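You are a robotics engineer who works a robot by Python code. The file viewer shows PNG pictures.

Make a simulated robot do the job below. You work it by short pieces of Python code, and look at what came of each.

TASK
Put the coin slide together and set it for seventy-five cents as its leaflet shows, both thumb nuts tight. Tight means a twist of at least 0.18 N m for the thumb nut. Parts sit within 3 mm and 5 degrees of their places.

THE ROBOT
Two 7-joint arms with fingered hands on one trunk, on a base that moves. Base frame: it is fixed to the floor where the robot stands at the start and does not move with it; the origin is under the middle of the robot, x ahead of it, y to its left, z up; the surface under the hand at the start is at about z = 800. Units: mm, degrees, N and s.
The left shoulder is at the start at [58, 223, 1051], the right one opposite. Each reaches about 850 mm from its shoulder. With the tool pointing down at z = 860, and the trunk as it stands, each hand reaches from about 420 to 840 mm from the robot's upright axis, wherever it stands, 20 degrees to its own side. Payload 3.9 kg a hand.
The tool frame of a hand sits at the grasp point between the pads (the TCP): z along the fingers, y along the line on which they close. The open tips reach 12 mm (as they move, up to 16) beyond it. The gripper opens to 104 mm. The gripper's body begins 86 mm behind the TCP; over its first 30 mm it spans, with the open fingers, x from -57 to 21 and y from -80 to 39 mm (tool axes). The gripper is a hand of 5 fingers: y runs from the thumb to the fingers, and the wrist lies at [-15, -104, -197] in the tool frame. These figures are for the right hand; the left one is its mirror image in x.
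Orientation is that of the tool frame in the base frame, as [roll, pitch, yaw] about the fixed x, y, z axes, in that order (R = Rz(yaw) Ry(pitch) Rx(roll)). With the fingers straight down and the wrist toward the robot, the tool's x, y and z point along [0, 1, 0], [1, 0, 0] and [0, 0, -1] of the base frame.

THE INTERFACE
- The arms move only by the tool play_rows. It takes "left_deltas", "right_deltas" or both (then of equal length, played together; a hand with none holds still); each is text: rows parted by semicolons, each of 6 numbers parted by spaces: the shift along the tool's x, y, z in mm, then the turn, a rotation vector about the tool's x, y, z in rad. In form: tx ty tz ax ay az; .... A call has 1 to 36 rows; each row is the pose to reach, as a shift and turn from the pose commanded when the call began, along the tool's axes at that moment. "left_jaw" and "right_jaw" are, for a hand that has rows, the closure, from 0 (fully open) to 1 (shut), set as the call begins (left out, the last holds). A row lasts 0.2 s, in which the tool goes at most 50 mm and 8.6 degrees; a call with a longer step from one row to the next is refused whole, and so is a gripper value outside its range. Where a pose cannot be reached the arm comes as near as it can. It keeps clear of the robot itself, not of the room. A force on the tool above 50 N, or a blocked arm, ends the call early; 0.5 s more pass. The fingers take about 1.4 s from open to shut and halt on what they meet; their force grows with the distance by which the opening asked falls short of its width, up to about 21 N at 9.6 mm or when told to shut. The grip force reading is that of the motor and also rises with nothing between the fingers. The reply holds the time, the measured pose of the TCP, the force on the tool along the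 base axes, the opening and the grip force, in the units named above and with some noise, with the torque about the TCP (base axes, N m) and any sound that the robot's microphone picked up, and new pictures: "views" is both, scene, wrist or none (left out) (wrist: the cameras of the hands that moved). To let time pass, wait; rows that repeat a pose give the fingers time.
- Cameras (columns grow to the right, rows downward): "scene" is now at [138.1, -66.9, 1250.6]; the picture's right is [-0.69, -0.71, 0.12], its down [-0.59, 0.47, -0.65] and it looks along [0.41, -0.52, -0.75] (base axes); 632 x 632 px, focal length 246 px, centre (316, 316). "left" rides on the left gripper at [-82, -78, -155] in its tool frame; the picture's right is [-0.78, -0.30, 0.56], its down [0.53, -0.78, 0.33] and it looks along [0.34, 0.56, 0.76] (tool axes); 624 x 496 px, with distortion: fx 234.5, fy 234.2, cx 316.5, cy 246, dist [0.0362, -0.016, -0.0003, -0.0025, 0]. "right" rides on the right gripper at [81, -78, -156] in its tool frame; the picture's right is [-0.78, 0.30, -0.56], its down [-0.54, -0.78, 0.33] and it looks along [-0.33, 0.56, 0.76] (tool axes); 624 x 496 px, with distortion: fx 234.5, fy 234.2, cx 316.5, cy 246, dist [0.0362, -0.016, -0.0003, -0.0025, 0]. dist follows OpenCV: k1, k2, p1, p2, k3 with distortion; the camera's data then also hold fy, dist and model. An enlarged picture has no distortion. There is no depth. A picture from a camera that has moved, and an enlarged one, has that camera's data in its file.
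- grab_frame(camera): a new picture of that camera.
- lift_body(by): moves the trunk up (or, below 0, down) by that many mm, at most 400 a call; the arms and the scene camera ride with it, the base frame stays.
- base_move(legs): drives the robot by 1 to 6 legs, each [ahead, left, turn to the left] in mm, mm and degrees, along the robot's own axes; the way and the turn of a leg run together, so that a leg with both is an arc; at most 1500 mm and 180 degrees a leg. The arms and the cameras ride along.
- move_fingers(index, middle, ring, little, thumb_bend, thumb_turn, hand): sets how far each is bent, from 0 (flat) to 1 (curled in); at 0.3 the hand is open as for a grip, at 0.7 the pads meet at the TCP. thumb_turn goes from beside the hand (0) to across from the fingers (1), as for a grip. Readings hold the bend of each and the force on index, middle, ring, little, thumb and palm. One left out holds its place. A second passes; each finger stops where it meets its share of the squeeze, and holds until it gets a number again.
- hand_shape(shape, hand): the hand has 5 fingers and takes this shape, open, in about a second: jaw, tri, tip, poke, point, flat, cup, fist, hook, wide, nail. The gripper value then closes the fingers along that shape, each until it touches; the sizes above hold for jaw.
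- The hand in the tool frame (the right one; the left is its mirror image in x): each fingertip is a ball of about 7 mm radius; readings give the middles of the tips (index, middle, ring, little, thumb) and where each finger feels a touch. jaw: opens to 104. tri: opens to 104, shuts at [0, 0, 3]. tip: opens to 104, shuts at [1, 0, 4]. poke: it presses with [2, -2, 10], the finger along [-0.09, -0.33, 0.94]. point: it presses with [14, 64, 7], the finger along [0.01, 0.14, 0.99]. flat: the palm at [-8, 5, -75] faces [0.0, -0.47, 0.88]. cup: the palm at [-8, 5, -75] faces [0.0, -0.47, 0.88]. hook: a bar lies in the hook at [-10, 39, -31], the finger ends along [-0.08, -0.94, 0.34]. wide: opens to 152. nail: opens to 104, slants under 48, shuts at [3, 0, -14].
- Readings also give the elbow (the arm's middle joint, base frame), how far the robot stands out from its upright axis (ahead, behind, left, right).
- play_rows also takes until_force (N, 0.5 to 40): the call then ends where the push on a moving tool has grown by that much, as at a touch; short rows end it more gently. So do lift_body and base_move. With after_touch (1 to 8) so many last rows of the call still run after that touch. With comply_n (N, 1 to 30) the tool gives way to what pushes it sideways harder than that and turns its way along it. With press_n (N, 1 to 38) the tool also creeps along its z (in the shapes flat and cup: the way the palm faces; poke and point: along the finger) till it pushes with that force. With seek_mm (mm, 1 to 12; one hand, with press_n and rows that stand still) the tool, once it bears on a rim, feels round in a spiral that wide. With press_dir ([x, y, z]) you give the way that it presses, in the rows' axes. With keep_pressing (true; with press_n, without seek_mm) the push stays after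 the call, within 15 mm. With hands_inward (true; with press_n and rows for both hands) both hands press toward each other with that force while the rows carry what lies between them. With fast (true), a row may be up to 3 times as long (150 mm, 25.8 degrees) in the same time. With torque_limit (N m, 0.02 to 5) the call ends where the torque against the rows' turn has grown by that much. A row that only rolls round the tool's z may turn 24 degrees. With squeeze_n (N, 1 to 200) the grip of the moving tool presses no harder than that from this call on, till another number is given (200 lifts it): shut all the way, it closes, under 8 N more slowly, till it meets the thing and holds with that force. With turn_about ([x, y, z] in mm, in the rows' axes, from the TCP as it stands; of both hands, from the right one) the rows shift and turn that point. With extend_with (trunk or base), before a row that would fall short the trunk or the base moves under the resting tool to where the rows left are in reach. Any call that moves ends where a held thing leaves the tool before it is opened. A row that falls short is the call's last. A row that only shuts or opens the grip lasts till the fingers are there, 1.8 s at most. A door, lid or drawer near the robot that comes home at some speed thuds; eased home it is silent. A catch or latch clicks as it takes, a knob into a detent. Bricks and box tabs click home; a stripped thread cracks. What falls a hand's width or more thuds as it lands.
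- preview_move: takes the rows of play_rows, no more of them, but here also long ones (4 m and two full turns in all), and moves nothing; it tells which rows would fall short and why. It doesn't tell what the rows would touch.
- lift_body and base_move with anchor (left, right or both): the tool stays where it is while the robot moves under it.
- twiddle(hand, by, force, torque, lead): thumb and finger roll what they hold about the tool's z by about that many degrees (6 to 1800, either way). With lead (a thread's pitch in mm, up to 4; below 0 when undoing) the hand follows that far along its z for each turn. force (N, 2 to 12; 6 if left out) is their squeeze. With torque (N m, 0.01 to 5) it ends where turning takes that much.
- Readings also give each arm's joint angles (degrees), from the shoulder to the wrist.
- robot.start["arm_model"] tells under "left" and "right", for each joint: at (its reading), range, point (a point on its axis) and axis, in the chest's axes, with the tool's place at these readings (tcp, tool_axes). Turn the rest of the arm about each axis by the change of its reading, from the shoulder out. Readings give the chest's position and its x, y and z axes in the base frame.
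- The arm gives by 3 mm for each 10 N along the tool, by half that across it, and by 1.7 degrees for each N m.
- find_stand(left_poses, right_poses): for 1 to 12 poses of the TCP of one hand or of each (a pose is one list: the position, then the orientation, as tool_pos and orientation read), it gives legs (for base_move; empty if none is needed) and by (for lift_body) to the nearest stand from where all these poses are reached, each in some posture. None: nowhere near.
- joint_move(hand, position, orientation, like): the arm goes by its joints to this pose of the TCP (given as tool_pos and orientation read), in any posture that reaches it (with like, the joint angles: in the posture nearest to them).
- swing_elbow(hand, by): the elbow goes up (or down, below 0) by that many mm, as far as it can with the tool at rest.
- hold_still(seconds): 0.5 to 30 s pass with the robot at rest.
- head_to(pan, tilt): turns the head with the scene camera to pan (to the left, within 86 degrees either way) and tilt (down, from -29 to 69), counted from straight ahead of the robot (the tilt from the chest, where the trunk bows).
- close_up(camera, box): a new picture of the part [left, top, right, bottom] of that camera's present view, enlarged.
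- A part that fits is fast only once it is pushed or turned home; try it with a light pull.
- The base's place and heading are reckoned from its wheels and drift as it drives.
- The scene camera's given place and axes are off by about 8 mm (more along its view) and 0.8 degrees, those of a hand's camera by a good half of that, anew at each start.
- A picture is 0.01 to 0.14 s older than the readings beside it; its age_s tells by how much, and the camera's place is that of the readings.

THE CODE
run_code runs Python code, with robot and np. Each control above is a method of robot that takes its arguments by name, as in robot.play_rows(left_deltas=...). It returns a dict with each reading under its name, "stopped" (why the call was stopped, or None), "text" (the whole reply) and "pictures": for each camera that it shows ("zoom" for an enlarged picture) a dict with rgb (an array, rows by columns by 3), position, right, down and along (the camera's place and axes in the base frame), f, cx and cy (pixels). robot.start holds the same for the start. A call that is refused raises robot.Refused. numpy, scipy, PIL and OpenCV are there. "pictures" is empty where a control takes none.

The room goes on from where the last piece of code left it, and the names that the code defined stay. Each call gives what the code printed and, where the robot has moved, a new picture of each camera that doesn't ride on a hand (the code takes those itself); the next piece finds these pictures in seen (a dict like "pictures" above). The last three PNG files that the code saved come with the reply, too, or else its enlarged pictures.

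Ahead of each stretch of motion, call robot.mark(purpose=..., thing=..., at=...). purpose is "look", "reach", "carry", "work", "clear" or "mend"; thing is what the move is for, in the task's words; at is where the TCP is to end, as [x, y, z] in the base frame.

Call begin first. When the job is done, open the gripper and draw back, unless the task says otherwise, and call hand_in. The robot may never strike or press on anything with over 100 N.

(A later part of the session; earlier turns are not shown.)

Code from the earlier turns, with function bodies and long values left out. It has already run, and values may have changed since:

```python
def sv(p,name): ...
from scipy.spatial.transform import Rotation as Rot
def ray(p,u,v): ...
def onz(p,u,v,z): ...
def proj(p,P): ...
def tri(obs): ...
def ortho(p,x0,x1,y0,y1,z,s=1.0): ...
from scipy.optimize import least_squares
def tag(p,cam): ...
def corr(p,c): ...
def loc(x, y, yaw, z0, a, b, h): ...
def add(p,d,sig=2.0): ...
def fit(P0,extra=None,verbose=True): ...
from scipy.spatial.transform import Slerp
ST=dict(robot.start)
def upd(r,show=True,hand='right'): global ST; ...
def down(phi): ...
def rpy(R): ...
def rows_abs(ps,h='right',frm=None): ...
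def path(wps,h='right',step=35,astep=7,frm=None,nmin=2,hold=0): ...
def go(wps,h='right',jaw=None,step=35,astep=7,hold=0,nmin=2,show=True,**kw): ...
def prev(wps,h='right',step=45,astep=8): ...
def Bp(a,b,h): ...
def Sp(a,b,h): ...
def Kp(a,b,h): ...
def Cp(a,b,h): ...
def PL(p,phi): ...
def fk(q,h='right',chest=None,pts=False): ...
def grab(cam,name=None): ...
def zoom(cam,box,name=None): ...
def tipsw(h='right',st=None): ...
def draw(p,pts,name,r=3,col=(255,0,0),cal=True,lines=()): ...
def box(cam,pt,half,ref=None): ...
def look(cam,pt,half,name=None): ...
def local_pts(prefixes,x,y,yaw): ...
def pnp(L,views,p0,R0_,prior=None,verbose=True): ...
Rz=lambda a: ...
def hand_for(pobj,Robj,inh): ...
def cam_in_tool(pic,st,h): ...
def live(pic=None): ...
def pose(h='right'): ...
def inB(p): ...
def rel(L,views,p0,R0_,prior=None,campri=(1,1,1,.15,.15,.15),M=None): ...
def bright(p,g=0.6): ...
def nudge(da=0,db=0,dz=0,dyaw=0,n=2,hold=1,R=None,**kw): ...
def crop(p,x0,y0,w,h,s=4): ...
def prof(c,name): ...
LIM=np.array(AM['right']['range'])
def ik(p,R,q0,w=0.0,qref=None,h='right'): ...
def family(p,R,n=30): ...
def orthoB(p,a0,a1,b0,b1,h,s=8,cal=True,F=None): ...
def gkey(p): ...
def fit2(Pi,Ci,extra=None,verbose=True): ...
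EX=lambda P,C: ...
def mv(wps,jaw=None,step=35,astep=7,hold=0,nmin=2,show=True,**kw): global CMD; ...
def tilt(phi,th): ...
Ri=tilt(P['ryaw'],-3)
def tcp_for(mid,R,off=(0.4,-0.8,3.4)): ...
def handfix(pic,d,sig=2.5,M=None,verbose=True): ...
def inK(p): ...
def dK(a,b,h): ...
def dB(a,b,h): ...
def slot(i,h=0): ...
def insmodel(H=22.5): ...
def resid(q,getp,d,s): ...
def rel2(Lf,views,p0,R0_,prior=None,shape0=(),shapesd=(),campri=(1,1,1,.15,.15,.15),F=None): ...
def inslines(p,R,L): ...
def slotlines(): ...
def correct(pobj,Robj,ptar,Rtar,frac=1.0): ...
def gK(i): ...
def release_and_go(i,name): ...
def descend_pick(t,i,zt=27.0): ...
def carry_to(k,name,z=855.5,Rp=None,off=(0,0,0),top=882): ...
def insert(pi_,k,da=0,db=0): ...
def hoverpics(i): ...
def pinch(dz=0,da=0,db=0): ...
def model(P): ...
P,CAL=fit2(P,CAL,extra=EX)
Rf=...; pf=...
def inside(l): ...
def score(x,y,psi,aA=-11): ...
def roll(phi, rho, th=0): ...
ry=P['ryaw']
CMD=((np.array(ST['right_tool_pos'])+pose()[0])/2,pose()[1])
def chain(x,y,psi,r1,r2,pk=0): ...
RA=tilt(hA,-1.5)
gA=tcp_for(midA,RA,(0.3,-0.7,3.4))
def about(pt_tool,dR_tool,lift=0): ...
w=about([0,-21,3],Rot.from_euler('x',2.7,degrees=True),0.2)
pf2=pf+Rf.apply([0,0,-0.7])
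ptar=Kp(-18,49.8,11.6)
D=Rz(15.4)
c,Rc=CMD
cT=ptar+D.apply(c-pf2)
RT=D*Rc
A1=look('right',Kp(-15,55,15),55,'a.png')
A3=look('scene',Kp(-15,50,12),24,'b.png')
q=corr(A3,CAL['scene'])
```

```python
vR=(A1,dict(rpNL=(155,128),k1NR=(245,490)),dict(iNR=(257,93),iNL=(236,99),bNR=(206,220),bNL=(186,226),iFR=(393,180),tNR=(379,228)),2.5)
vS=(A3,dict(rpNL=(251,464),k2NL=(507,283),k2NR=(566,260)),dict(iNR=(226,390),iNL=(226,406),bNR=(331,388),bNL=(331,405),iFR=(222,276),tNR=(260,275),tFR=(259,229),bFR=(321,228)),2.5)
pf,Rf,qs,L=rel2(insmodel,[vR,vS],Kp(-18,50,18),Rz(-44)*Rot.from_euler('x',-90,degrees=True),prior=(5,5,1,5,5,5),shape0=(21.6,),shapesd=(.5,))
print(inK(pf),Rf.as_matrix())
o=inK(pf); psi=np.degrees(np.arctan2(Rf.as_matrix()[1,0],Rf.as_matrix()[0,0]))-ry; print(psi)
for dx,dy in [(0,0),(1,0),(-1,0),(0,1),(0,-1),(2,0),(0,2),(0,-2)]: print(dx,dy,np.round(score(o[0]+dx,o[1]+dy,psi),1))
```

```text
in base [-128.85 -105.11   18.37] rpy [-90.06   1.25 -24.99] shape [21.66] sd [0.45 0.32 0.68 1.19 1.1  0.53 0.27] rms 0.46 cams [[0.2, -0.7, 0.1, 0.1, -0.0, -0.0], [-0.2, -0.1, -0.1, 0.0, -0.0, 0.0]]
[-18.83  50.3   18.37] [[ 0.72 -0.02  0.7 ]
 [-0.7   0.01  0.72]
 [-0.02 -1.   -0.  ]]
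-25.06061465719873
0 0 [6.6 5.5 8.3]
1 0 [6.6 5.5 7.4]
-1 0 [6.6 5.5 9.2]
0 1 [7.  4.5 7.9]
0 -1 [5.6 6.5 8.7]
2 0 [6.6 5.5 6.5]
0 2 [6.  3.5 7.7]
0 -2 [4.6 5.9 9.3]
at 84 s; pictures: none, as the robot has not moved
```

```python
c,Rc=CMD; d=dK(0.3,-1.1,0)
r=mv([(c+d+[0,0,-2],Rc),(c+d+[0,0,-8.5],Rc)],step=1.3,until_force=2.0)
A3=look('scene',Kp(-15,50,12),24,'b.png')
A1=look('right',Kp(-15,55,15),55,'a.png')
```

```text
t 86.0 stop: stopped in row 9 (right hand): the force on the tool changed by as much as was asked; the commanded pose now lies on the row's line, as far along as the tool got | pos [313.1, -368.8, 817.5] ori [-178.9, 0.0, 135.7] F [0.3, 0.0, 1.1] T [0.02, 0.02, 0.02] w 17.9 gf 10.0 ff [8.9, 0.1, 0.0, 0.0, 8.8, 0.0]
   tips [[-0.6, 14.6, 4.0], [-8.2, -1.9, -59.2], [-25.9, -5.0, -65.0], [-37.1, -5.6, -69.9], [0.9, -16.8, 2.8]] q [-37.9, 107.6, -11.4, 114.9, -28.7, 6.7, 99.4]
    ["right joints allow a turn about the tool's z of: [120.0, -110.0]", "stopped in row 9 (right hand): the force on the tool changed by as much as was asked; the commanded pose now lies on the row's line, as far along as the tool got"]
   cmd [ 312.43 -369.87  818.26] meas-cmd [ 1.14 -0.14  0.01]
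at 86 s; pictures: scene, b.png, a.png
```

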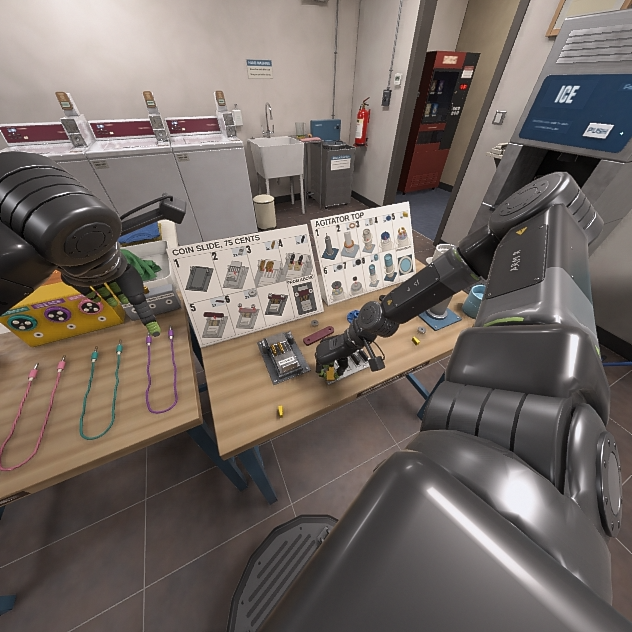

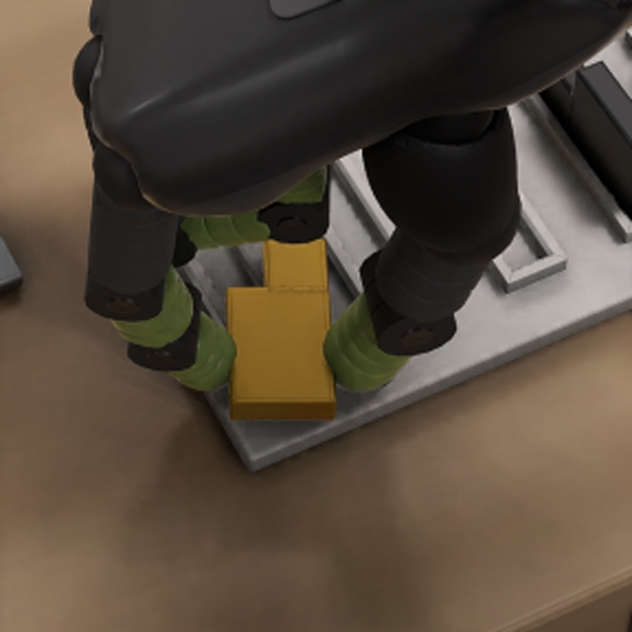

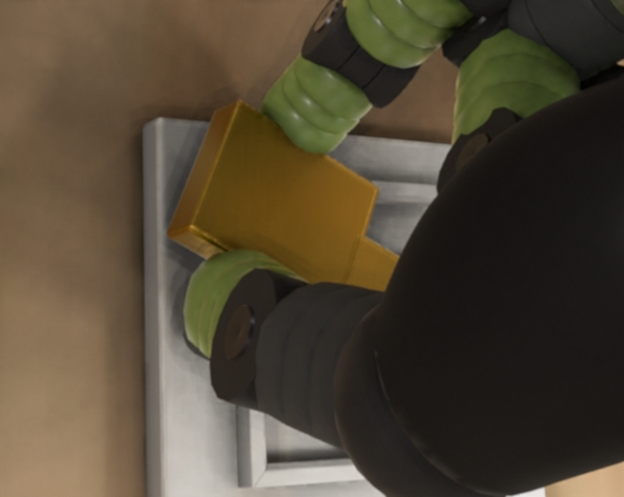

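```python
pf1=pf+dK(0.3,-1.1,0); pf1[2]=P['z0']+11.7
hB=np.degrees(np.arctan2(Rf.as_matrix()[1,0],Rf.as_matrix()[0,0]))
RB=roll(hB,43,0)
midB=pf1+Rf.apply([0,0,8.8]); midB[2]=P['z0']+14.5
gB=tcp_for(midB,RB,(0.2,-0.8,3.4)); print(hB,gB,inK(gB))
c,Rc=CMD
Rmid=Slerp([0,1],Rot.concatenate([Rc,RB]))
wps=[(c+[0,0,14],Rc),(c+[0,0,30],Rmid(0.15)),(gB+[0,0,34],Rmid(0.6)),(gB+[0,0,20],RB)]
r=robot.preview_move(right_deltas=rows_abs(path(wps,step=15,astep=6.5,frm=CMD)+[(gB,RB),(gB+[0,0,35],RB),(Kp(0,60,50),down(ry)),(Kp(0,60,45),roll(ry,-44)),(Kp(0,60,20),roll(ry,-44))],frm=CMD)); print(r['text'])
```

```text
-44.196336750545534 [ 319.4  -376.35  817.35] [-13.16  58.8   17.12]
every row is in reach
right fingertips at the last pose, as now bent (base frame): [[347.0, -381.0, 817.0], [316.0, -423.0, 856.0], [307.0, -437.0, 849.0], [303.0, -449.0, 844.0], [317.0, -371.0, 818.0]]
at 86 s; pictures: scene
```

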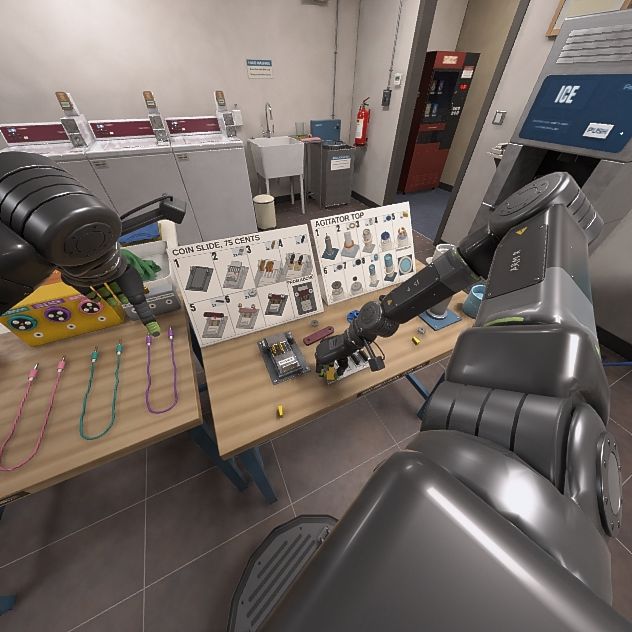

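```python
mv([(c+[0,0,0.3],Rc)],jaw=0.72,show=False)
robot.mark(purpose='mend',thing='fallen brass insert',at=[float(v) for v in gB])
r=mv(wps,jaw=0.53,step=15,astep=6.5,hold=2)
print(ST['right_elbow'])
A1=look('right',Kp(-15,55,12),60,'a.png'); q=corr(A1,CAL['right'])
print({k:np.round(proj(q,pf1+Rf.apply(v))[0]).astype(int).tolist() for k,v in L.items()})
print({k:np.round(proj(q,v)[0]).astype(int).tolist() for k,v in model(P).items() if k[:2] in('k1','k2','k0','rp')})
A3=look('scene',Kp(-15,50,12),24,'b.png')
```

```text
cmd [ 312.43 -369.87  818.56] meas-cmd [ 0.39  1.49 -0.6 ]
t 93.5 stop: None | pos [319.8, -375.1, 836.8] ori [-179.9, 42.8, 46.0] F [-0.2, 0.8, -0.1] T [0.02, 0.03, 0.01] w 48.2 gf 0.1 ff [0.0, 0.0, 0.1, 0.0, 0.0, 0.1]
   tips [[0.2, 31.9, 4.2], [-8.6, -3.8, -47.6], [-25.1, -7.3, -56.5], [-35.7, -7.7, -62.5], [0.8, -33.0, 2.8]] q [75.8, 50.3, -112.1, 114.7, 45.3, -115.3, 101.3]
    ["right joints allow a turn about the tool's z of: [70.0, -260.0]"]
   cmd [ 319.4  -376.35  837.35] meas-cmd [ 0.53  0.51 -0.03]
[230.5, -464.0, 1132.2]
{'bNL': [258, 377], 'bFL': [337, 173], 'iNL': [214, 319], 'iFL': [278, 166], 'tNL': [294, 195], 'tFL': [318, 135], 'bNR': [294, 384], 'bFR': [370, 178], 'iNR': [253, 327], 'iFR': [314, 172], 'tNR': [329, 201], 'tFR': [353, 139]}
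{'rpNL': [178, 367], 'rpNR': [462, 355], 'rpFL': [278, -77], 'rpFR': [510, 94], 'k0NL': [249, 297], 'k0NR': [287, 299], 'k0FL': [311, 10], 'k0FR': [344, 30], 'k1NL': [322, 302], 'k1NR': [352, 304], 'k1FL': [375, 49], 'k1FR': [400, 65], 'k2NL': [380, 306], 'k2NR': [403, 308], 'k2FL': [425, 80], 'k2FR': [445, 93]}
at 94 s; pictures: scene, a.png, b.png
```

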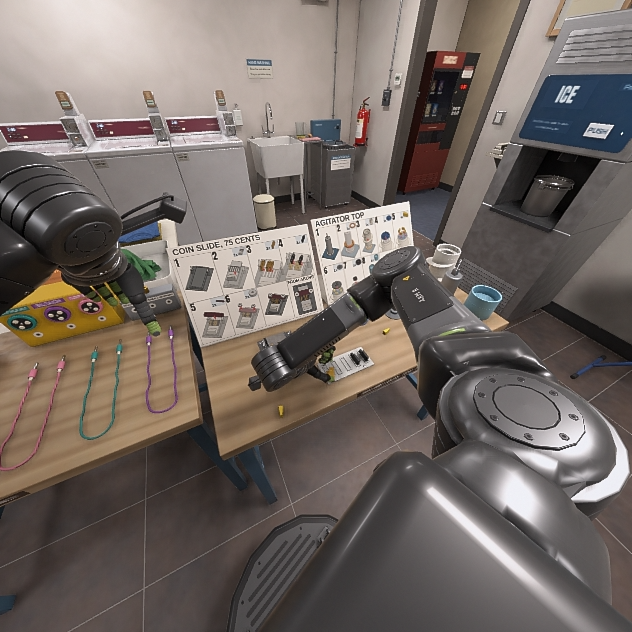

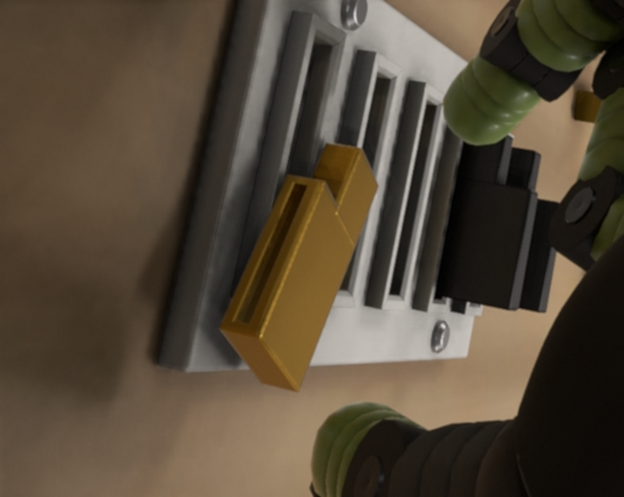

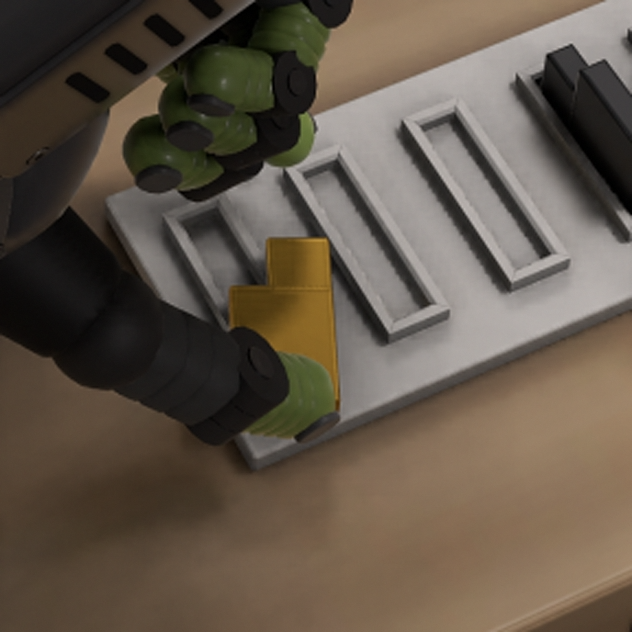

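```python
sR=dict(rpNL=(186,371),rpNR=(468,356),k0FL=(311,12),k0FR=(347,35),k1FL=(376,52),k1FR=(402,68),k2FL=(427,82),k2NL=(383,309),k2NR=(407,309),i3NL=(511,308),i3FL=(532,190),t3FL=(507,138))
q=corr(A1,CAL['right']); m=model(P); print({k:(np.round(proj(q,m[k])[0]).tolist(),v) for k,v in sR.items()})
sS=dict(rpNL=(253,465),rpFL=(106,203),k2NL=(510,281),k2NR=(569,258),k2FL=(402,119),k2FR=(459,98),k1NL=(390,332),k1NR=(450,309),k1FL=(284,167),k1FR=(342,145),k0FL=(163,214))
add(A1,sR,3); add(A3,sS,3)
EX=lambda P,C:[(P['z0']-802.4)/0.5,(P['b_h']-3)/0.5]
P,CAL=fit2(P,CAL,extra=EX); ry=P['ryaw']
vR=(A1,sR,dict(iNL=(220,328),iNR=(260,335),bNR=(298,392),bNL=(262,382),iFL=(286,174),iFR=(325,181),tFL=(326,143),tFR=(362,148),bFR=(378,186),tNR=(338,211)),2.5)
vS=(A3,sS,dict(iFR=(229,287),tNR=(268,286),tFR=(267,238),bFR=(329,238)),2.5)
pf,Rf,qs,L=rel2(insmodel,[vR,vS],Kp(-18,49,11.7),Rz(-44)*Rot.from_euler('x',-90,degrees=True),prior=(5,5,1,5,5,5),shape0=(21.6,),shapesd=(.5,))
print(inK(pf),Rf.as_matrix())
p,R,q=handfix(A1,sR)
print('tips in insert frame',Rf.inv().apply(p+R.apply([[0.2,31.9,4.0],[0.3,-33,2.8]])-pf))
print('tips in rack',inK(p+R.apply([[0.2,31.9,4.0],[0.3,-33,2.8]])))
```

```text
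{'rpNL': ([178.0, 367.0], (186, 371)), 'rpNR': ([462.0, 355.0], (468, 356)), 'k0FL': ([311.0, 10.0], (311, 12)), 'k0FR': ([344.0, 30.0], (347, 35)), 'k1FL': ([375.0, 49.0], (376, 52)), 'k1FR': ([400.0, 65.0], (402, 68)), 'k2FL': ([425.0, 80.0], (427, 82)), 'k2NL': ([380.0, 306.0], (383, 309)), 'k2NR': ([403.0, 308.0], (407, 309)), 'i3NL': ([507.0, 307.0], (511, 308)), 'i3FL': ([529.0, 187.0], (532, 190)), 't3FL': ([501.0, 128.0], (507, 138))}
z0=802.2(0.5) bx=467.3(0.7) by=-325.6(0.6) byaw=-19.2(0.2) b_L=83.5(0.3) b_W=55.5(0.2) b_h=2.2(0.5) b_sa=75.1(0.3) b_sb=47.0(0.2) b_sh=4.4(0.6) b_ua=33.9(0.4) b_ub=42.0(0.2) b_uh=58.1(0.7) b_rL=76.3(0.3) b_rW=34.6(0.2) b_rh=16.3(0.6) sx=462.9(0.7) sy=-167.9(0.7) syaw=-40.8(0.2) s_L=70.0(0.3) s_W=28.2(0.1) s_h=9.3(0.5) s_f=31.7(0.3) s_n=-11.4(0.2) s_lf=-32.9(0.2) s_ln=-46.9(0.3) s_lw=22.1(0.1) s_hf=-61.9(0.3) s_hn=-69.1(0.3) s_hw=21.2(0.1) s_hh=28.4(0.6) rx=312.4(0.7) ry=-436.0(0.7) ryaw=-19.1(0.2) r_L=35.7(0.2) r_W=75.9(0.3) r_h=3.7(0.8) r_p=30.1(0.1) i_n=-19.7(0.3) i_f=7.8(0.3) i_t=20.2(0.3) i_w=3.2(0.1) i_h=26.3(0.7) i_th=17.4(0.8) cx=444.9(1.0) cy=-461.9(0.9) cyaw=-10.9(0.4) c_h=8.6(1.1) n1x=492.2(2.0) n1y=-487.0(2.2) n2x=221.8(1.5) n2y=-717.1(3.3) n_h=12.6(2.4) pa=-0.3(0.3) pb=-0.2(0.2) ph=15.5(0.6) pyaw=-0.2(0.2) k_L=23.8(0.1) k_w=7.3(0.1) k_h=8.3(0.7) k_a=0.3(0.3)
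{'scene': array([-1.08, -2.12, 11.75, -0.39, -0.23,  0.36]), 'right': array([ 0.91, -2.34, -9.25,  0.13,  0.09,  0.06]), 'left': array([-1.85, -0.11,  0.24, -0.23, -0.3 ,  0.17])}
([('left', 'brFR', [-3.0, 3.7]), ('right', 'studL', [1.8, -4.5]), ('right', 'brFR', [3.4, 0.3]), ('scene', 'sbNL', [4.8, 2.8]), ('right', 'pssNR', [3.5, 6.4]), ('scene', 'k0NL', [-1.2, 7.3])], np.float64(0.580758345241205))
in base [-128.81 -106.29   11.79] rpy [-88.92  -0.06 -24.9 ] shape [21.8] sd [0.27 0.54 0.36 0.74 0.82 0.71 0.38] rms 0.51 cams [[0.3, -0.0, -0.0, -0.0, -0.1, 0.1], [-0.1, 0.1, -0.0, -0.0, -0.0, -0.0]]
[-18.89  49.02  11.79] [[ 0.72  0.01  0.7 ]
 [-0.7   0.01  0.72]
 [ 0.   -1.    0.02]]
hand [ 320.08 -376.37  837.86] [179.94  42.87  45.81] fix [ 0.01  0.21  0.04  0.06 -0.08 -0.01] rms 0.62 actual-cmd [ 0.68 -0.02  0.51]
tips in insert frame [[ 33.69 -20.57   9.51]
 [-31.21 -21.38  10.44]]
tips in rack [[ 15.48  43.06  32.58]
 [-42.96  71.3   33.34]]
at 94 s; pictures: none, as the robot has not moved
```

```python
c,Rc=CMD
d=Rf.apply([-1.2,0,-0.5]); d[2]=0
r=mv([(c+d+[0,0,-8],Rc),(c+d+[0,0,-21],Rc)],jaw=0.56,step=2.2,until_force=2.0,hold=1)
def tipsI(): return Rf.inv().apply(tipsw()[[0,4]]-pf)
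print(tipsI())
A1=look('right',Kp(-15,55,12),60,'a.png'); q=corr(A1,CAL['right'])
draw(A1,tipsw()[[0,4]],'c.png',r=4,lines=inslines(pf,Rf,L))
A3=look('scene',Kp(-15,50,12),24,'b.png')
```

```text
t 96.7 stop: stopped in row 13 (right hand): the force on the tool changed by as much as was asked; the commanded pose now lies on the row's line, as far along as the tool got | pos [317.5, -374.9, 817.1] ori [-179.8, 43.0, 46.1] F [-0.3, -0.2, 1.2] T [-0.03, -0.01, -0.02] w 45.0 gf 0.0 ff [1.4, 0.1, 0.1, 0.0, 0.0, 0.0]
   tips [[-0.1, 28.2, 3.9], [-8.6, -3.8, -47.6], [-24.9, -6.6, -54.5], [-35.5, -8.3, -60.7], [-0.6, -31.3, 2.6]] q [75.9, 48.2, -116.2, 112.1, 45.6, -112.0, 103.9]
    ["right joints allow a turn about the tool's z of: [70.0, -260.0]", "stopped in row 13 (right hand): the force on the tool changed by as much as was asked; the commanded pose now lies on the row's line, as far along as the tool got"]
   cmd [ 318.19 -375.88  816.9 ] meas-cmd [0.3  0.73 0.01]
[[ 27.09  -0.03   8.28]
 [-32.41  -1.52   8.73]]
at 97 s; pictures: scene, a.png, c.png, b.png
```

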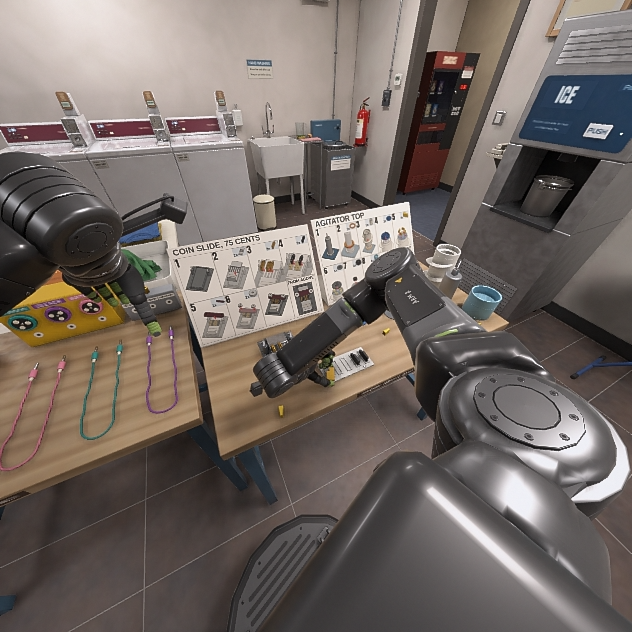

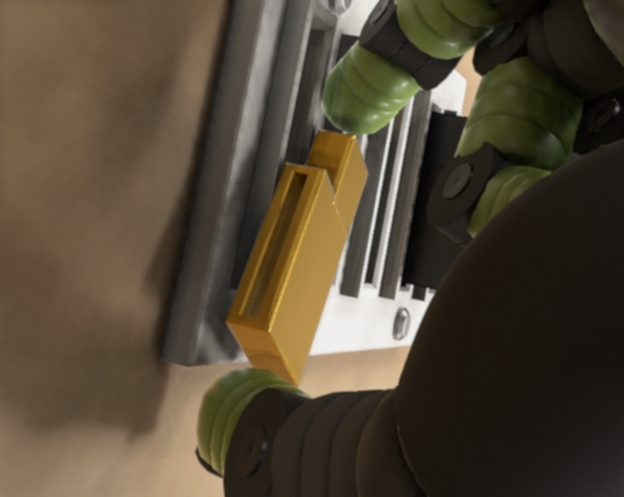

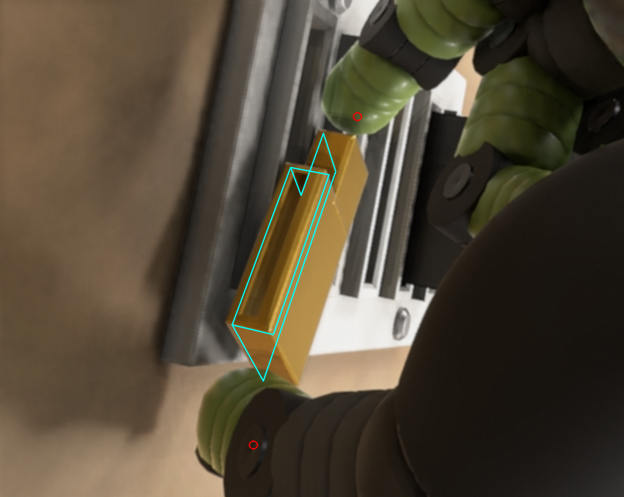

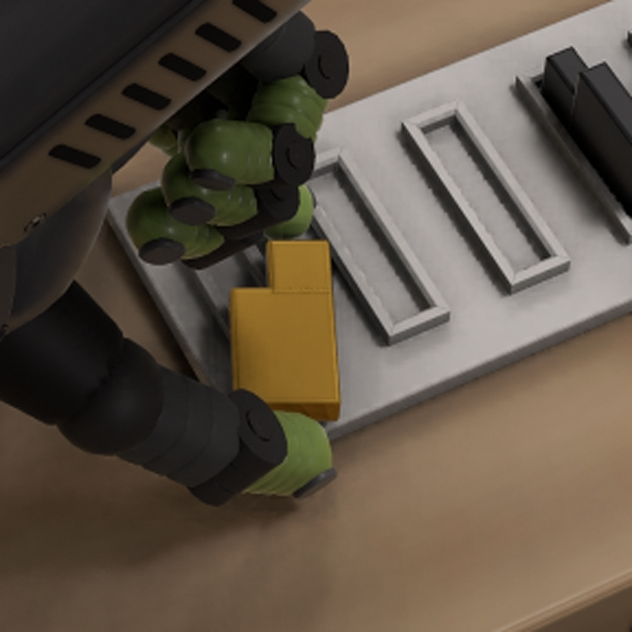

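```python
c,Rc=CMD
ax=Rf.apply([0,0,1]); ax[2]=0   # horizontal, to the hand's left
D=Rot.from_rotvec(-np.radians(1.0)*ax/np.linalg.norm(ax)); ip=c+Rc.apply([0,27,4])
w=(ip+D.apply(c-ip)+Rf.apply([1.2,0,0.3])*[1,1,0]+[0,0,0.2],D*Rc)
print((w[0]+w[1].apply([0,-27,3]))-(c+Rc.apply([0,-27,3])))
r=mv([w],jaw=1.0,squeeze_n=10,hold=6)
print(tipsI())
A1=look('right',Kp(-15,55,12),60,'a.png')
A3=look('scene',Kp(-15,50,12),24,'b.png')
```

```text
[ 1.07 -0.62 -0.74]
t 98.6 stop: None | pos [320.3, -375.2, 817.8] ori [179.1, 42.9, 45.4] F [-0.2, 0.2, 0.5] T [-0.03, 0.03, 0.02] w 35.9 gf 10.2 ff [8.9, 0.0, 0.0, 0.1, 8.9, 0.1]
   tips [[0.0, 23.8, 4.1], [-9.4, -3.7, -57.4], [-25.1, -6.5, -64.5], [-36.0, -6.1, -69.3], [-0.4, -26.2, 2.5]] q [75.7, 48.0, -116.4, 112.0, 45.0, -112.4, 104.4]
    ["right joints allow a turn about the tool's z of: [70.0, -260.0]"]
   cmd [ 319.23 -376.47  816.63] meas-cmd [1.18 1.23 1.44]
[[ 24.95  -0.82   9.99]
 [-25.06  -1.73  10.67]]
at 99 s; pictures: scene, a.png, b.png
```

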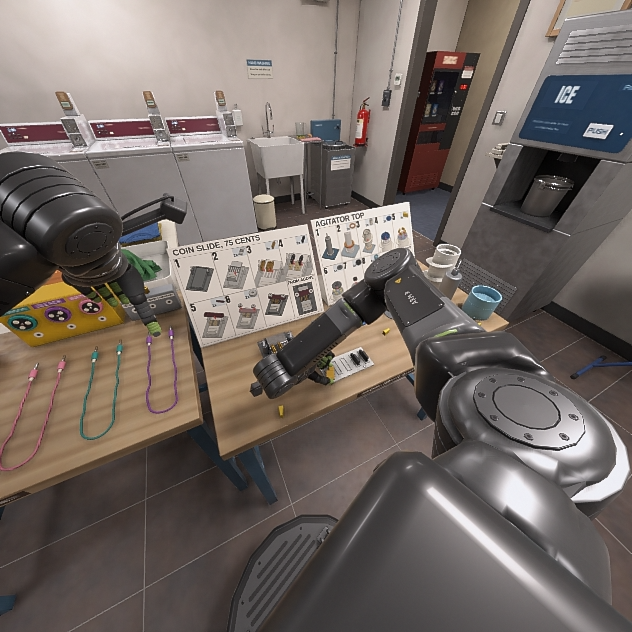

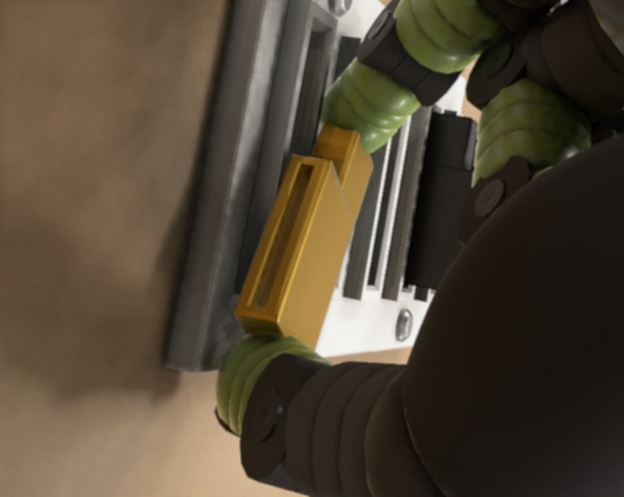

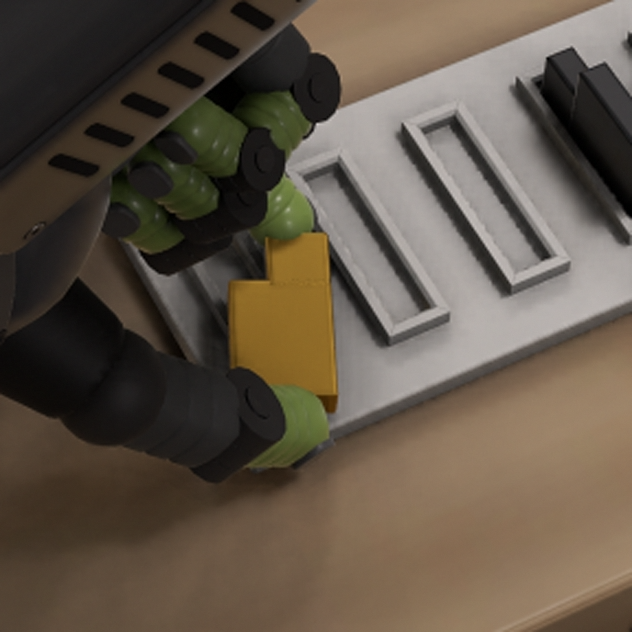

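```python
c,Rc=CMD
pfg=pf+Rf.apply([1.6,0,0.2])
pm=(np.array(ST['right_tool_pos'])+pose()[0])/2
inhI=(Rc.inv().apply(pfg-pm),Rc.inv()*Rf); print(inhI[0],rpy(inhI[1]))
Rup=Rz(ry)*Rot.from_euler('x',-6,degrees=True)
wH=hand_for(Kp(0.3,60.2,8.3+7),Rup,inhI); print(inK(wH[0]),wH[1].apply([0,0,-1]))
Rm=Slerp([0,1],Rot.concatenate([Rc,wH[1]]))
wps=[(c+[0,0,8],Rc),(c+[0,0,15],Rm(0.1)),((c+wH[0])/2*[1,1,0]+[0,0,wH[0][2]+8],Rm(0.5)),(wH[0]+[0,0,5],Rm(0.9)),wH]
print(robot.preview_move(right_deltas=rows_abs(path(wps,step=6,astep=5,frm=CMD)+[(wH[0]+[0,0,-10],wH[1])],frm=CMD))['text'])
```

```text
[-6.43  0.33 11.51] [134.08  -0.64  89.31]
[-0.08 57.75 28.25] [-0.22 -0.6   0.77]
right hand would fall short: row 22 (row 22: joint 3 at its end (1 is at the shoulder); short by 10.0 mm and 1.0 degrees; another posture of the arm reaches the last pose; with extend_with the robot looks for a place from which the rows are in reach)
right fingertips at the last pose, as now bent (base frame): [[355.0, -386.0, 818.0], [313.0, -420.0, 858.0], [305.0, -435.0, 854.0], [301.0, -447.0, 851.0], [308.0, -370.0, 818.0]]
at 99 s; pictures: scene
```

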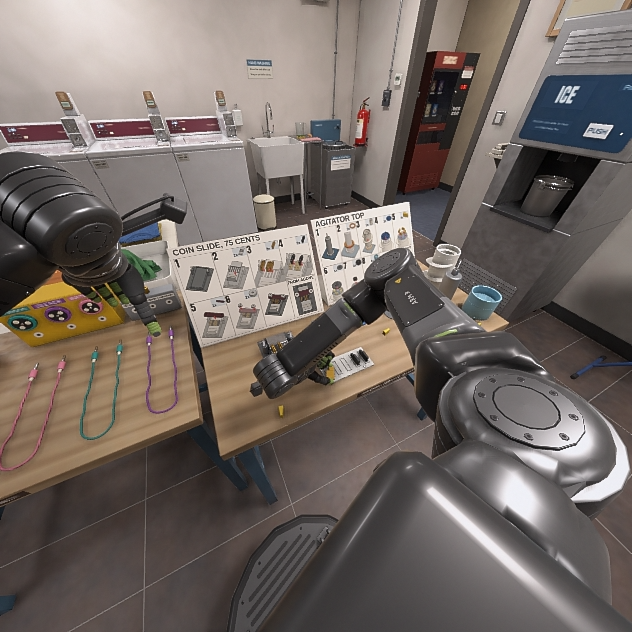

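```python
def variant(mid,hz=8,lean=-6,step=6,astep=5):
    Rup=Rz(ry)*Rot.from_euler('x',lean,degrees=True)
    wH=hand_for(Kp(0.3,60.2,8.3+7),Rup,inhI)
    Rm1=Slerp([0,1],Rot.concatenate([Rc,mid])); Rm2=Slerp([0,1],Rot.concatenate([mid,wH[1]]))
    return [(c+[0,0,8],Rc),(c+[0,0,15],Rm1(0.2)),((c+wH[0])/2*[1,1,0]+[0,0,wH[0][2]+hz],mid),(wH[0]+[0,0,5],Rm2(0.8)),wH]
for nm,mid,hz in [('a',roll(-19,0),8),('b',roll(-44,0),8),('c',roll(-19,20),8),('d',roll(-40,-15),8),('e',roll(-19,0),22),('f',roll(-30,0,-10),8),('g',roll(-30,0,10),8)]:
    w=variant(mid,hz); ps=path(w,step=7,astep=6,frm=CMD)
    ps+= [(w[-1][0]+[0,0,-z],w[-1][1]) for z in (3,6,10)]+[(w[-1][0]+[0,0,20],w[-1][1]),(w[-1][0]+[0,0,25],Ri),(w[-1][0],Ri)]
    print(nm,len(ps),robot.preview_move(right_deltas=rows_abs(ps,frm=CMD))['text'].split('\n')[0])
```

```text
a 24 right hand would fall short: row 19, 20, 21 (row 19: joint 3 at its end (1 is at the shoulder); short by 4.0 mm and 1.0 degrees; another posture of the arm reaches the last pose; with extend_with the robot looks for a place from which the rows are in reach)
b 24 right hand would fall short: row 20, 21 (row 20: joint 3, 7 at its end (1 is at the shoulder); short by 6.0 mm and 1.0 degrees; another posture of the arm reaches the last pose; with extend_with the robot looks for a place from which the rows are in reach)
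c 25 right hand would fall short: row 20, 21, 22 (row 20: joint 3 at its end (1 is at the shoulder); short by 4.0 mm and 1.0 degrees; another posture of the arm reaches the last pose; with extend_with the robot looks for a place from which the rows are in reach)
d 24 right hand would fall short: row 20, 21 (row 20: joint 3, 7 at its end (1 is at the shoulder); short by 6.0 mm and 1.0 degrees; another posture of the arm reaches the last pose; with extend_with the robot looks for a place from which the rows are in reach)
e 24 right hand would fall short: row 19, 20, 21 (row 19: joint 3 at its end (1 is at the shoulder); short by 4.0 mm and 1.0 degrees; another posture of the arm reaches the last pose; with extend_with the robot looks for a place from which the rows are in reach)
f 24 right hand would fall short: row 20, 21 (row 20: joint 3, 7 at its end (1 is at the shoulder); short by 6.0 mm and 1.0 degrees; another posture of the arm reaches the last pose; with extend_with the robot looks for a place from which the rows are in reach)
g 24 right hand would fall short: row 19, 20, 21 (row 19: joint 3 at its end (1 is at the shoulder); short by 4.0 mm and 1.0 degrees; another posture of the arm reaches the last pose; with extend_with the robot looks for a place from which the rows are in reach)
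at 99 s; pictures: scene
```

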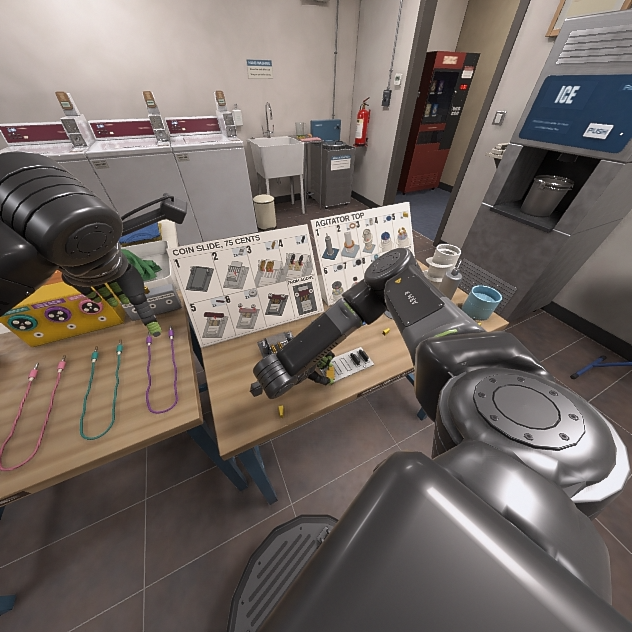

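```python
def elbow_family(p,R,seeds,zs):
    for sd in seeds:
        q=np.array(sd,float)
        for z in zs:
            def res(x):
                t,A,J=fk(x,pts=True); e=(Rot.from_matrix(A)*R.inv()).as_rotvec()
                return np.r_[t-p,np.degrees(e)*3,0.3*(J[3][2]-z),0.001*(x-q)]
            s=least_squares(res,np.clip(q,LIM[:,0]+.1,LIM[:,1]-.1),bounds=(LIM[:,0],LIM[:,1]),max_nfev=80); q=s.x
            print(z,np.round(q),'err %.1f'%np.linalg.norm(s.fun[:7]),np.round(fk(q,pts=True)[2][3]))
        print()
pB=wH[0]+[0,0,-9]
elbow_family(pB,wH[1],[[0,60,-20,110,-60,-25,150],[0,60,-20,110,120,25,-30]],[1100,1050,1000,950,1150,1200,1250])
elbow_family(Kp(-6,60,36),roll(-19,0),[[40,70,-70,130,20,-60,90]],[1200,1150,1100,1050,1000,950])
```

```text
1100 [ 102.  100. -147.  114.  -51.   -3.  172.] err 23.1 [ -28. -547. 1174.]
1050 [ 104.  102. -147.  114.   13.   -1.  107.] err 37.6 [ -37. -545. 1170.]
1000 [ 149.  147. -147.  112.   77.  -53.   11.] err 21.2 [-114. -410.  964.]
950 [ 150.  147. -147.  112.   77.  -55.   10.] err 18.4 [-109. -410.  961.]
1150 [ 100.   98. -147.  112.   99.    6.   23.] err 8.3 [ -18. -548. 1177.]
1200 [ 45.  94. -98. 112.  97.  14.  30.] err 0.0 [  12. -551. 1200.]
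1250 [-49. 109. -19. 112. 102.  35.  38.] err 0.0 [ 108. -534. 1250.]

1100 [ 102.  100. -147.  113.  107.    4.   14.] err 23.1 [ -25. -547. 1175.]
1050 [ 104.  102. -147.  114.  164.    1.  -44.] err 37.6 [ -36. -545. 1171.]
1000 [ 104.  103. -147.  114.  164.    1.  -44.] err 52.2 [ -40. -544. 1170.]
950 [ 104.  104. -147.  114.  164.    1.  -45.] err 66.8 [ -45. -543. 1168.]
1150 [ 100.   98. -147.  112.   99.    6.   23.] err 8.3 [ -18. -548. 1177.]
1200 [ 45.  94. -98. 112.  97.  14.  30.] err 0.0 [  12. -551. 1200.]
1250 [-49. 109. -19. 112. 102.  35.  38.] err 0.0 [ 108. -534. 1250.]

1200 [ 109.   87. -147.  132.   18.  -56.   94.] err 2.4 [  49. -549. 1192.]
1150 [-23.  83. -10. 132.  21. -59.  83.] err 0.0 [  16. -547. 1150.]
1100 [-27.  72.   0. 132.  23. -63.  70.] err 0.0 [ -15. -534. 1100.]
1050 [-26.  61.   5. 132.  23. -68.  58.] err 0.0 [ -39. -509. 1050.]
1000 [-24.  49.   9. 132.  23. -73.  46.] err 0.0 [ -55. -473. 1000.]
950 [-20.  36.  14. 132.  21. -78.  33.] err 0.0 [ -61. -421.  950.]
at 99 s; pictures: none, as the robot has not moved
```

```python
robot.mark(purpose='mend',thing='fallen brass insert',at=[float(v) for v in wH[0]])
mid=roll(-19,8)
Rm1=Slerp([0,1],Rot.concatenate([Rc,mid]))
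pm_=(c+wH[0])/2*[1,1,0]+[0,0,wH[0][2]+6]
r=mv([(c+[0,0,8],Rc),(c+[0,0,14],Rm1(0.2)),(pm_,mid)],step=5,astep=5,hold=1)
print(ST['right_elbow'])
A1=zoom('right',[255,235,375,330],'a.png')
A3=look('scene',pose()[0],24,'b.png')
wps2=[(wH[0]+[0,0,5],Slerp([0,1],Rot.concatenate([mid,wH[1]]))(0.8)),wH]
def prev2():
    ps=path(wps2,step=6,astep=5,frm=CMD)+[(wH[0]+[0,0,-z],wH[1]) for z in (3,6,10)]+[(wH[0]+[0,0,20],wH[1]),(wH[0]+[0,0,25],Ri),(wH[0],Ri)]
    print(len(ps),robot.preview_move(right_deltas=rows_abs(ps,frm=CMD))['text'].split('\n')[0])
prev2()
```

```text
t 101.4 stop: None | pos [324.0, -377.2, 836.7] ori [-179.9, 8.1, 71.3] F [0.4, -0.7, 1.0] T [-0.01, 0.03, 0.02] w 35.9 gf 9.6 ff [9.0, 0.0, 0.0, 0.0, 8.8, 0.1]
   tips [[0.0, 23.8, 4.1], [-9.0, -1.3, -59.2], [-25.9, -5.1, -64.7], [-37.2, -6.1, -69.8], [-0.4, -26.2, 2.5]] q [79.7, 82.7, -117.6, 132.7, 18.9, -67.7, 91.3]
    ["right joints allow a turn about the tool's z of: [90.0, -50.0]"]
   cmd [ 325.26 -378.96  836.49] meas-cmd [-0.8   0.97  0.55]
[73.6, -548.7, 1178.5]
18 every row is in reach
at 101 s; pictures: scene, a.png, b.png
```

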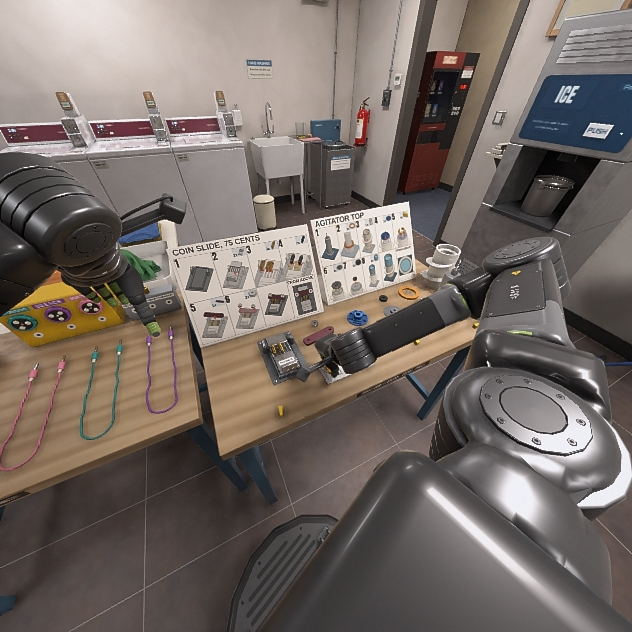

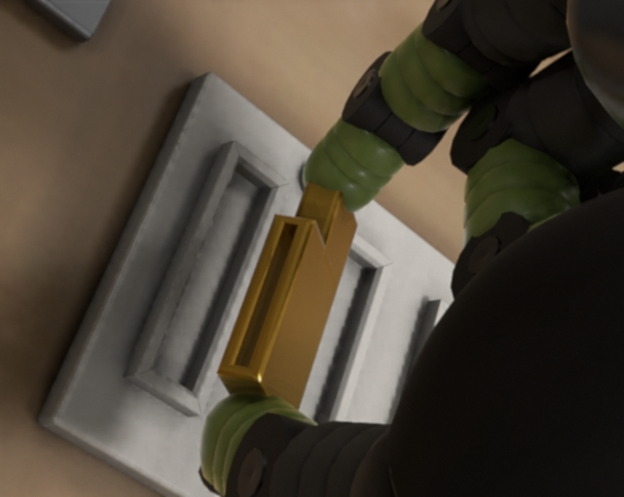

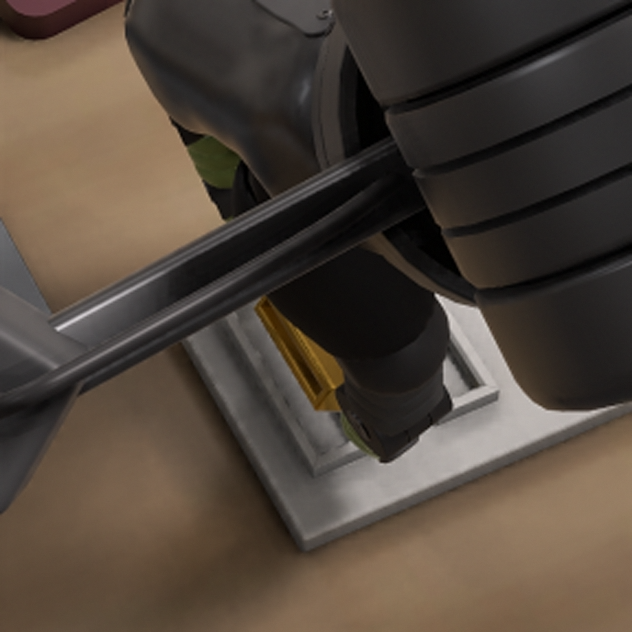

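```python
r=mv(wps2,step=6,astep=5,hold=2)
print(ST['right_elbow'])
A1=zoom('right',[255,235,375,330],'a.png'); q=corr(A1,CAL['right'])
p,R=pose()
print({k:np.round(proj(q,p+R.apply(inhI[0])+(R*inhI[1]).apply(v))[0]).astype(int).tolist() for k,v in L.items()})
print({k:np.round(proj(q,v)[0]).astype(int).tolist() for k,v in model(P).items() if k[:2] in('k1','k2','k0','rp')})
A3=look('scene',Kp(0,45,20),24,'b.png')
A5=look('scene',Kp(0,0,30),50,'c.png')
```

```text
t 107.9 stop: None | pos [331.1, -379.7, 831.5] ori [-180.0, -39.8, 69.9] F [0.6, -0.6, -0.2] T [-0.01, 0.02, 0.03] w 35.9 gf 10.0 ff [8.8, 0.0, 0.0, 0.0, 8.8, 0.1]
   tips [[0.0, 23.8, 4.1], [-9.0, -1.3, -59.2], [-25.9, -5.1, -64.7], [-37.2, -6.1, -69.8], [-0.4, -26.2, 2.5]] q [-43.5, 52.2, 23.1, 114.2, 77.7, -28.5, 24.2]
    ["right joints allow a turn about the tool's z of: [0.0, 0.0]"]
   cmd [ 331.3  -381.46  830.49] meas-cmd [0.1  1.3  0.39]
[-110.8, -484.6, 1051.9]
{'bNL': [249, 430], 'bFL': [318, 221], 'iNL': [218, 374], 'iFL': [274, 217], 'tNL': [284, 245], 'tFL': [306, 183], 'bNR': [287, 439], 'bFR': [353, 227], 'iNR': [259, 383], 'iFR': [312, 223], 'tNR': [322, 251], 'tFR': [342, 188]}
{'rpNL': [160, 530], 'rpNR': [1193, 827], 'rpFL': [288, 170], 'rpFR': [1140, 351], 'k0NL': [229, 462], 'k0NR': [314, 485], 'k0FL': [310, 217], 'k0FR': [386, 234], 'k1NL': [406, 510], 'k1NR': [497, 535], 'k1FL': [468, 252], 'k1FR': [549, 270], 'k2NL': [596, 562], 'k2NR': [693, 588], 'k2FL': [636, 289], 'k2FR': [722, 308]}
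at 108 s; pictures: scene, a.png, b.png, c.png
```

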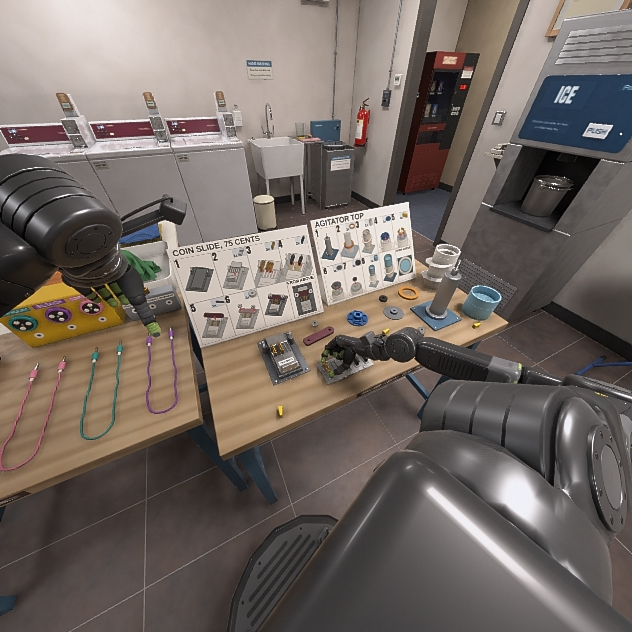

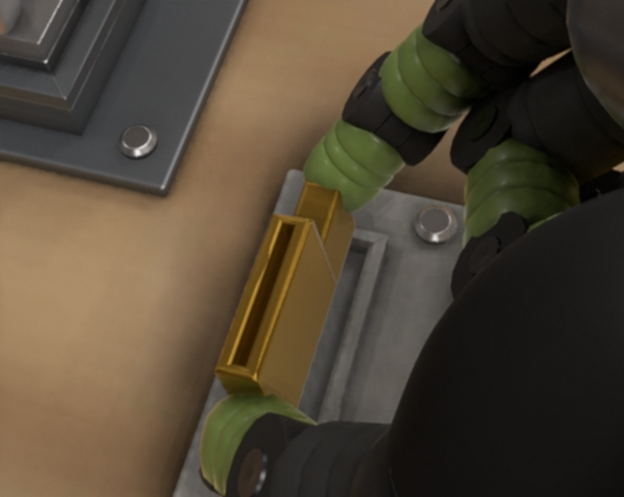

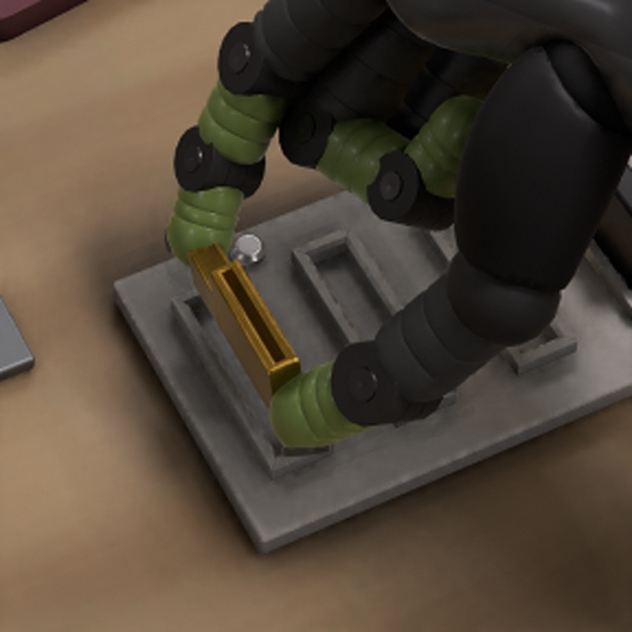

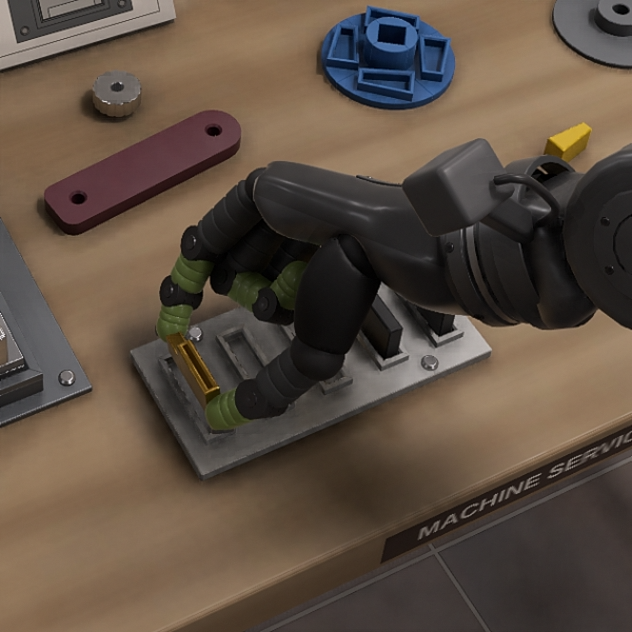

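```python
vR=(A1,{'rpFL':(289,169),'k0FR':(388,236),'bsNR':(139,140),'bpNR':(165,191),('k0FR','k0NR'):[(333,418)]},dict(iNL=(215,372),iNR=(257,379),iFL=(274,214),iFR=(313,220),tFL=(304,182),tFR=(340,190),bFR=(354,221)),2.5)
vS=(A3,dict(rpNL=(261,544),rpFL=(113,284),k0NL=(274,466),k0FL=(171,299),k1FL=(291,250),k1FR=(349,230),k2NL=(517,363),k2NR=(577,341)),dict(iNL=(273,370),iNR=(299,359),iFL=(213,272),iFR=(237,262),tFL=(189,252),tFR=(215,244)),2.5)
pi_,Ri_,qs,L=rel2(insmodel,[vR,vS],p+R.apply(inhI[0]),R*inhI[1],prior=(2,2,1,2,2,2),shape0=(21.7,),shapesd=(.4,))
print(inK(pi_),'pred',inK(p+R.apply(inhI[0])),'pocket',P['k_a'],2*P['r_p'])
```

```text
in base [-109.93  -93.85   16.62] rpy [-5.81  0.65 -0.17] shape [21.67] sd [0.45 0.43 0.69 1.12 0.75 0.52 0.38] rms 0.63 cams [[-0.0, -0.2, -0.4, 0.0, -0.1, -0.0], [-0.2, 0.2, -0.3, -0.0, -0.0, 0.0]]
[ 0.01 61.42 16.62] pred [ 0.41 61.11 15.07] pocket 0.27670321335187764 60.16299655399824
at 108 s; pictures: none, as the robot has not moved
```

```python
c,Rc=CMD; d=dK(0.2,-1.4,0)
r=mv([(c+d+[0,0,-3],Rc),(c+d+[0,0,-13.5],Rc)],step=1.5,until_force=2.2)
print('down',c[2]-CMD[0][2])
A1=zoom('right',[255,235,375,330],'a.png')
A3=look('scene',Kp(0,45,20),24,'b.png')
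```

```text
t 110.9 stop: stopped in row 11 (right hand): the force on the tool changed by as much as was asked; the commanded pose now lies on the row's line, as far along as the tool got | pos [331.4, -381.6, 818.5] ori [-180.0, -39.8, 69.9] F [-0.1, -0.5, 1.8] T [0.01, -0.07, -0.03] w 35.9 gf 9.8 ff [9.7, 0.1, 0.1, 0.0, 9.5, 0.0]
   tips [[0.0, 23.8, 4.1], [-9.0, -1.3, -59.2], [-25.9, -5.1, -64.7], [-37.2, -6.1, -69.8], [0.2, -25.0, 2.8]] q [-42.4, 51.9, 21.1, 112.3, 79.1, -27.4, 21.6]
    ["right joints allow a turn about the tool's z of: [0.0, 0.0]", "stopped in row 11 (right hand): the force on the tool changed by as much as was asked; the commanded pose now lies on the row's line, as far along as the tool got"]
   cmd [ 331.03 -382.85  818.35] meas-cmd [ 0.35  1.27 -0.01]
down 12.136430108392119
at 111 s; pictures: scene, a.png, b.png
```

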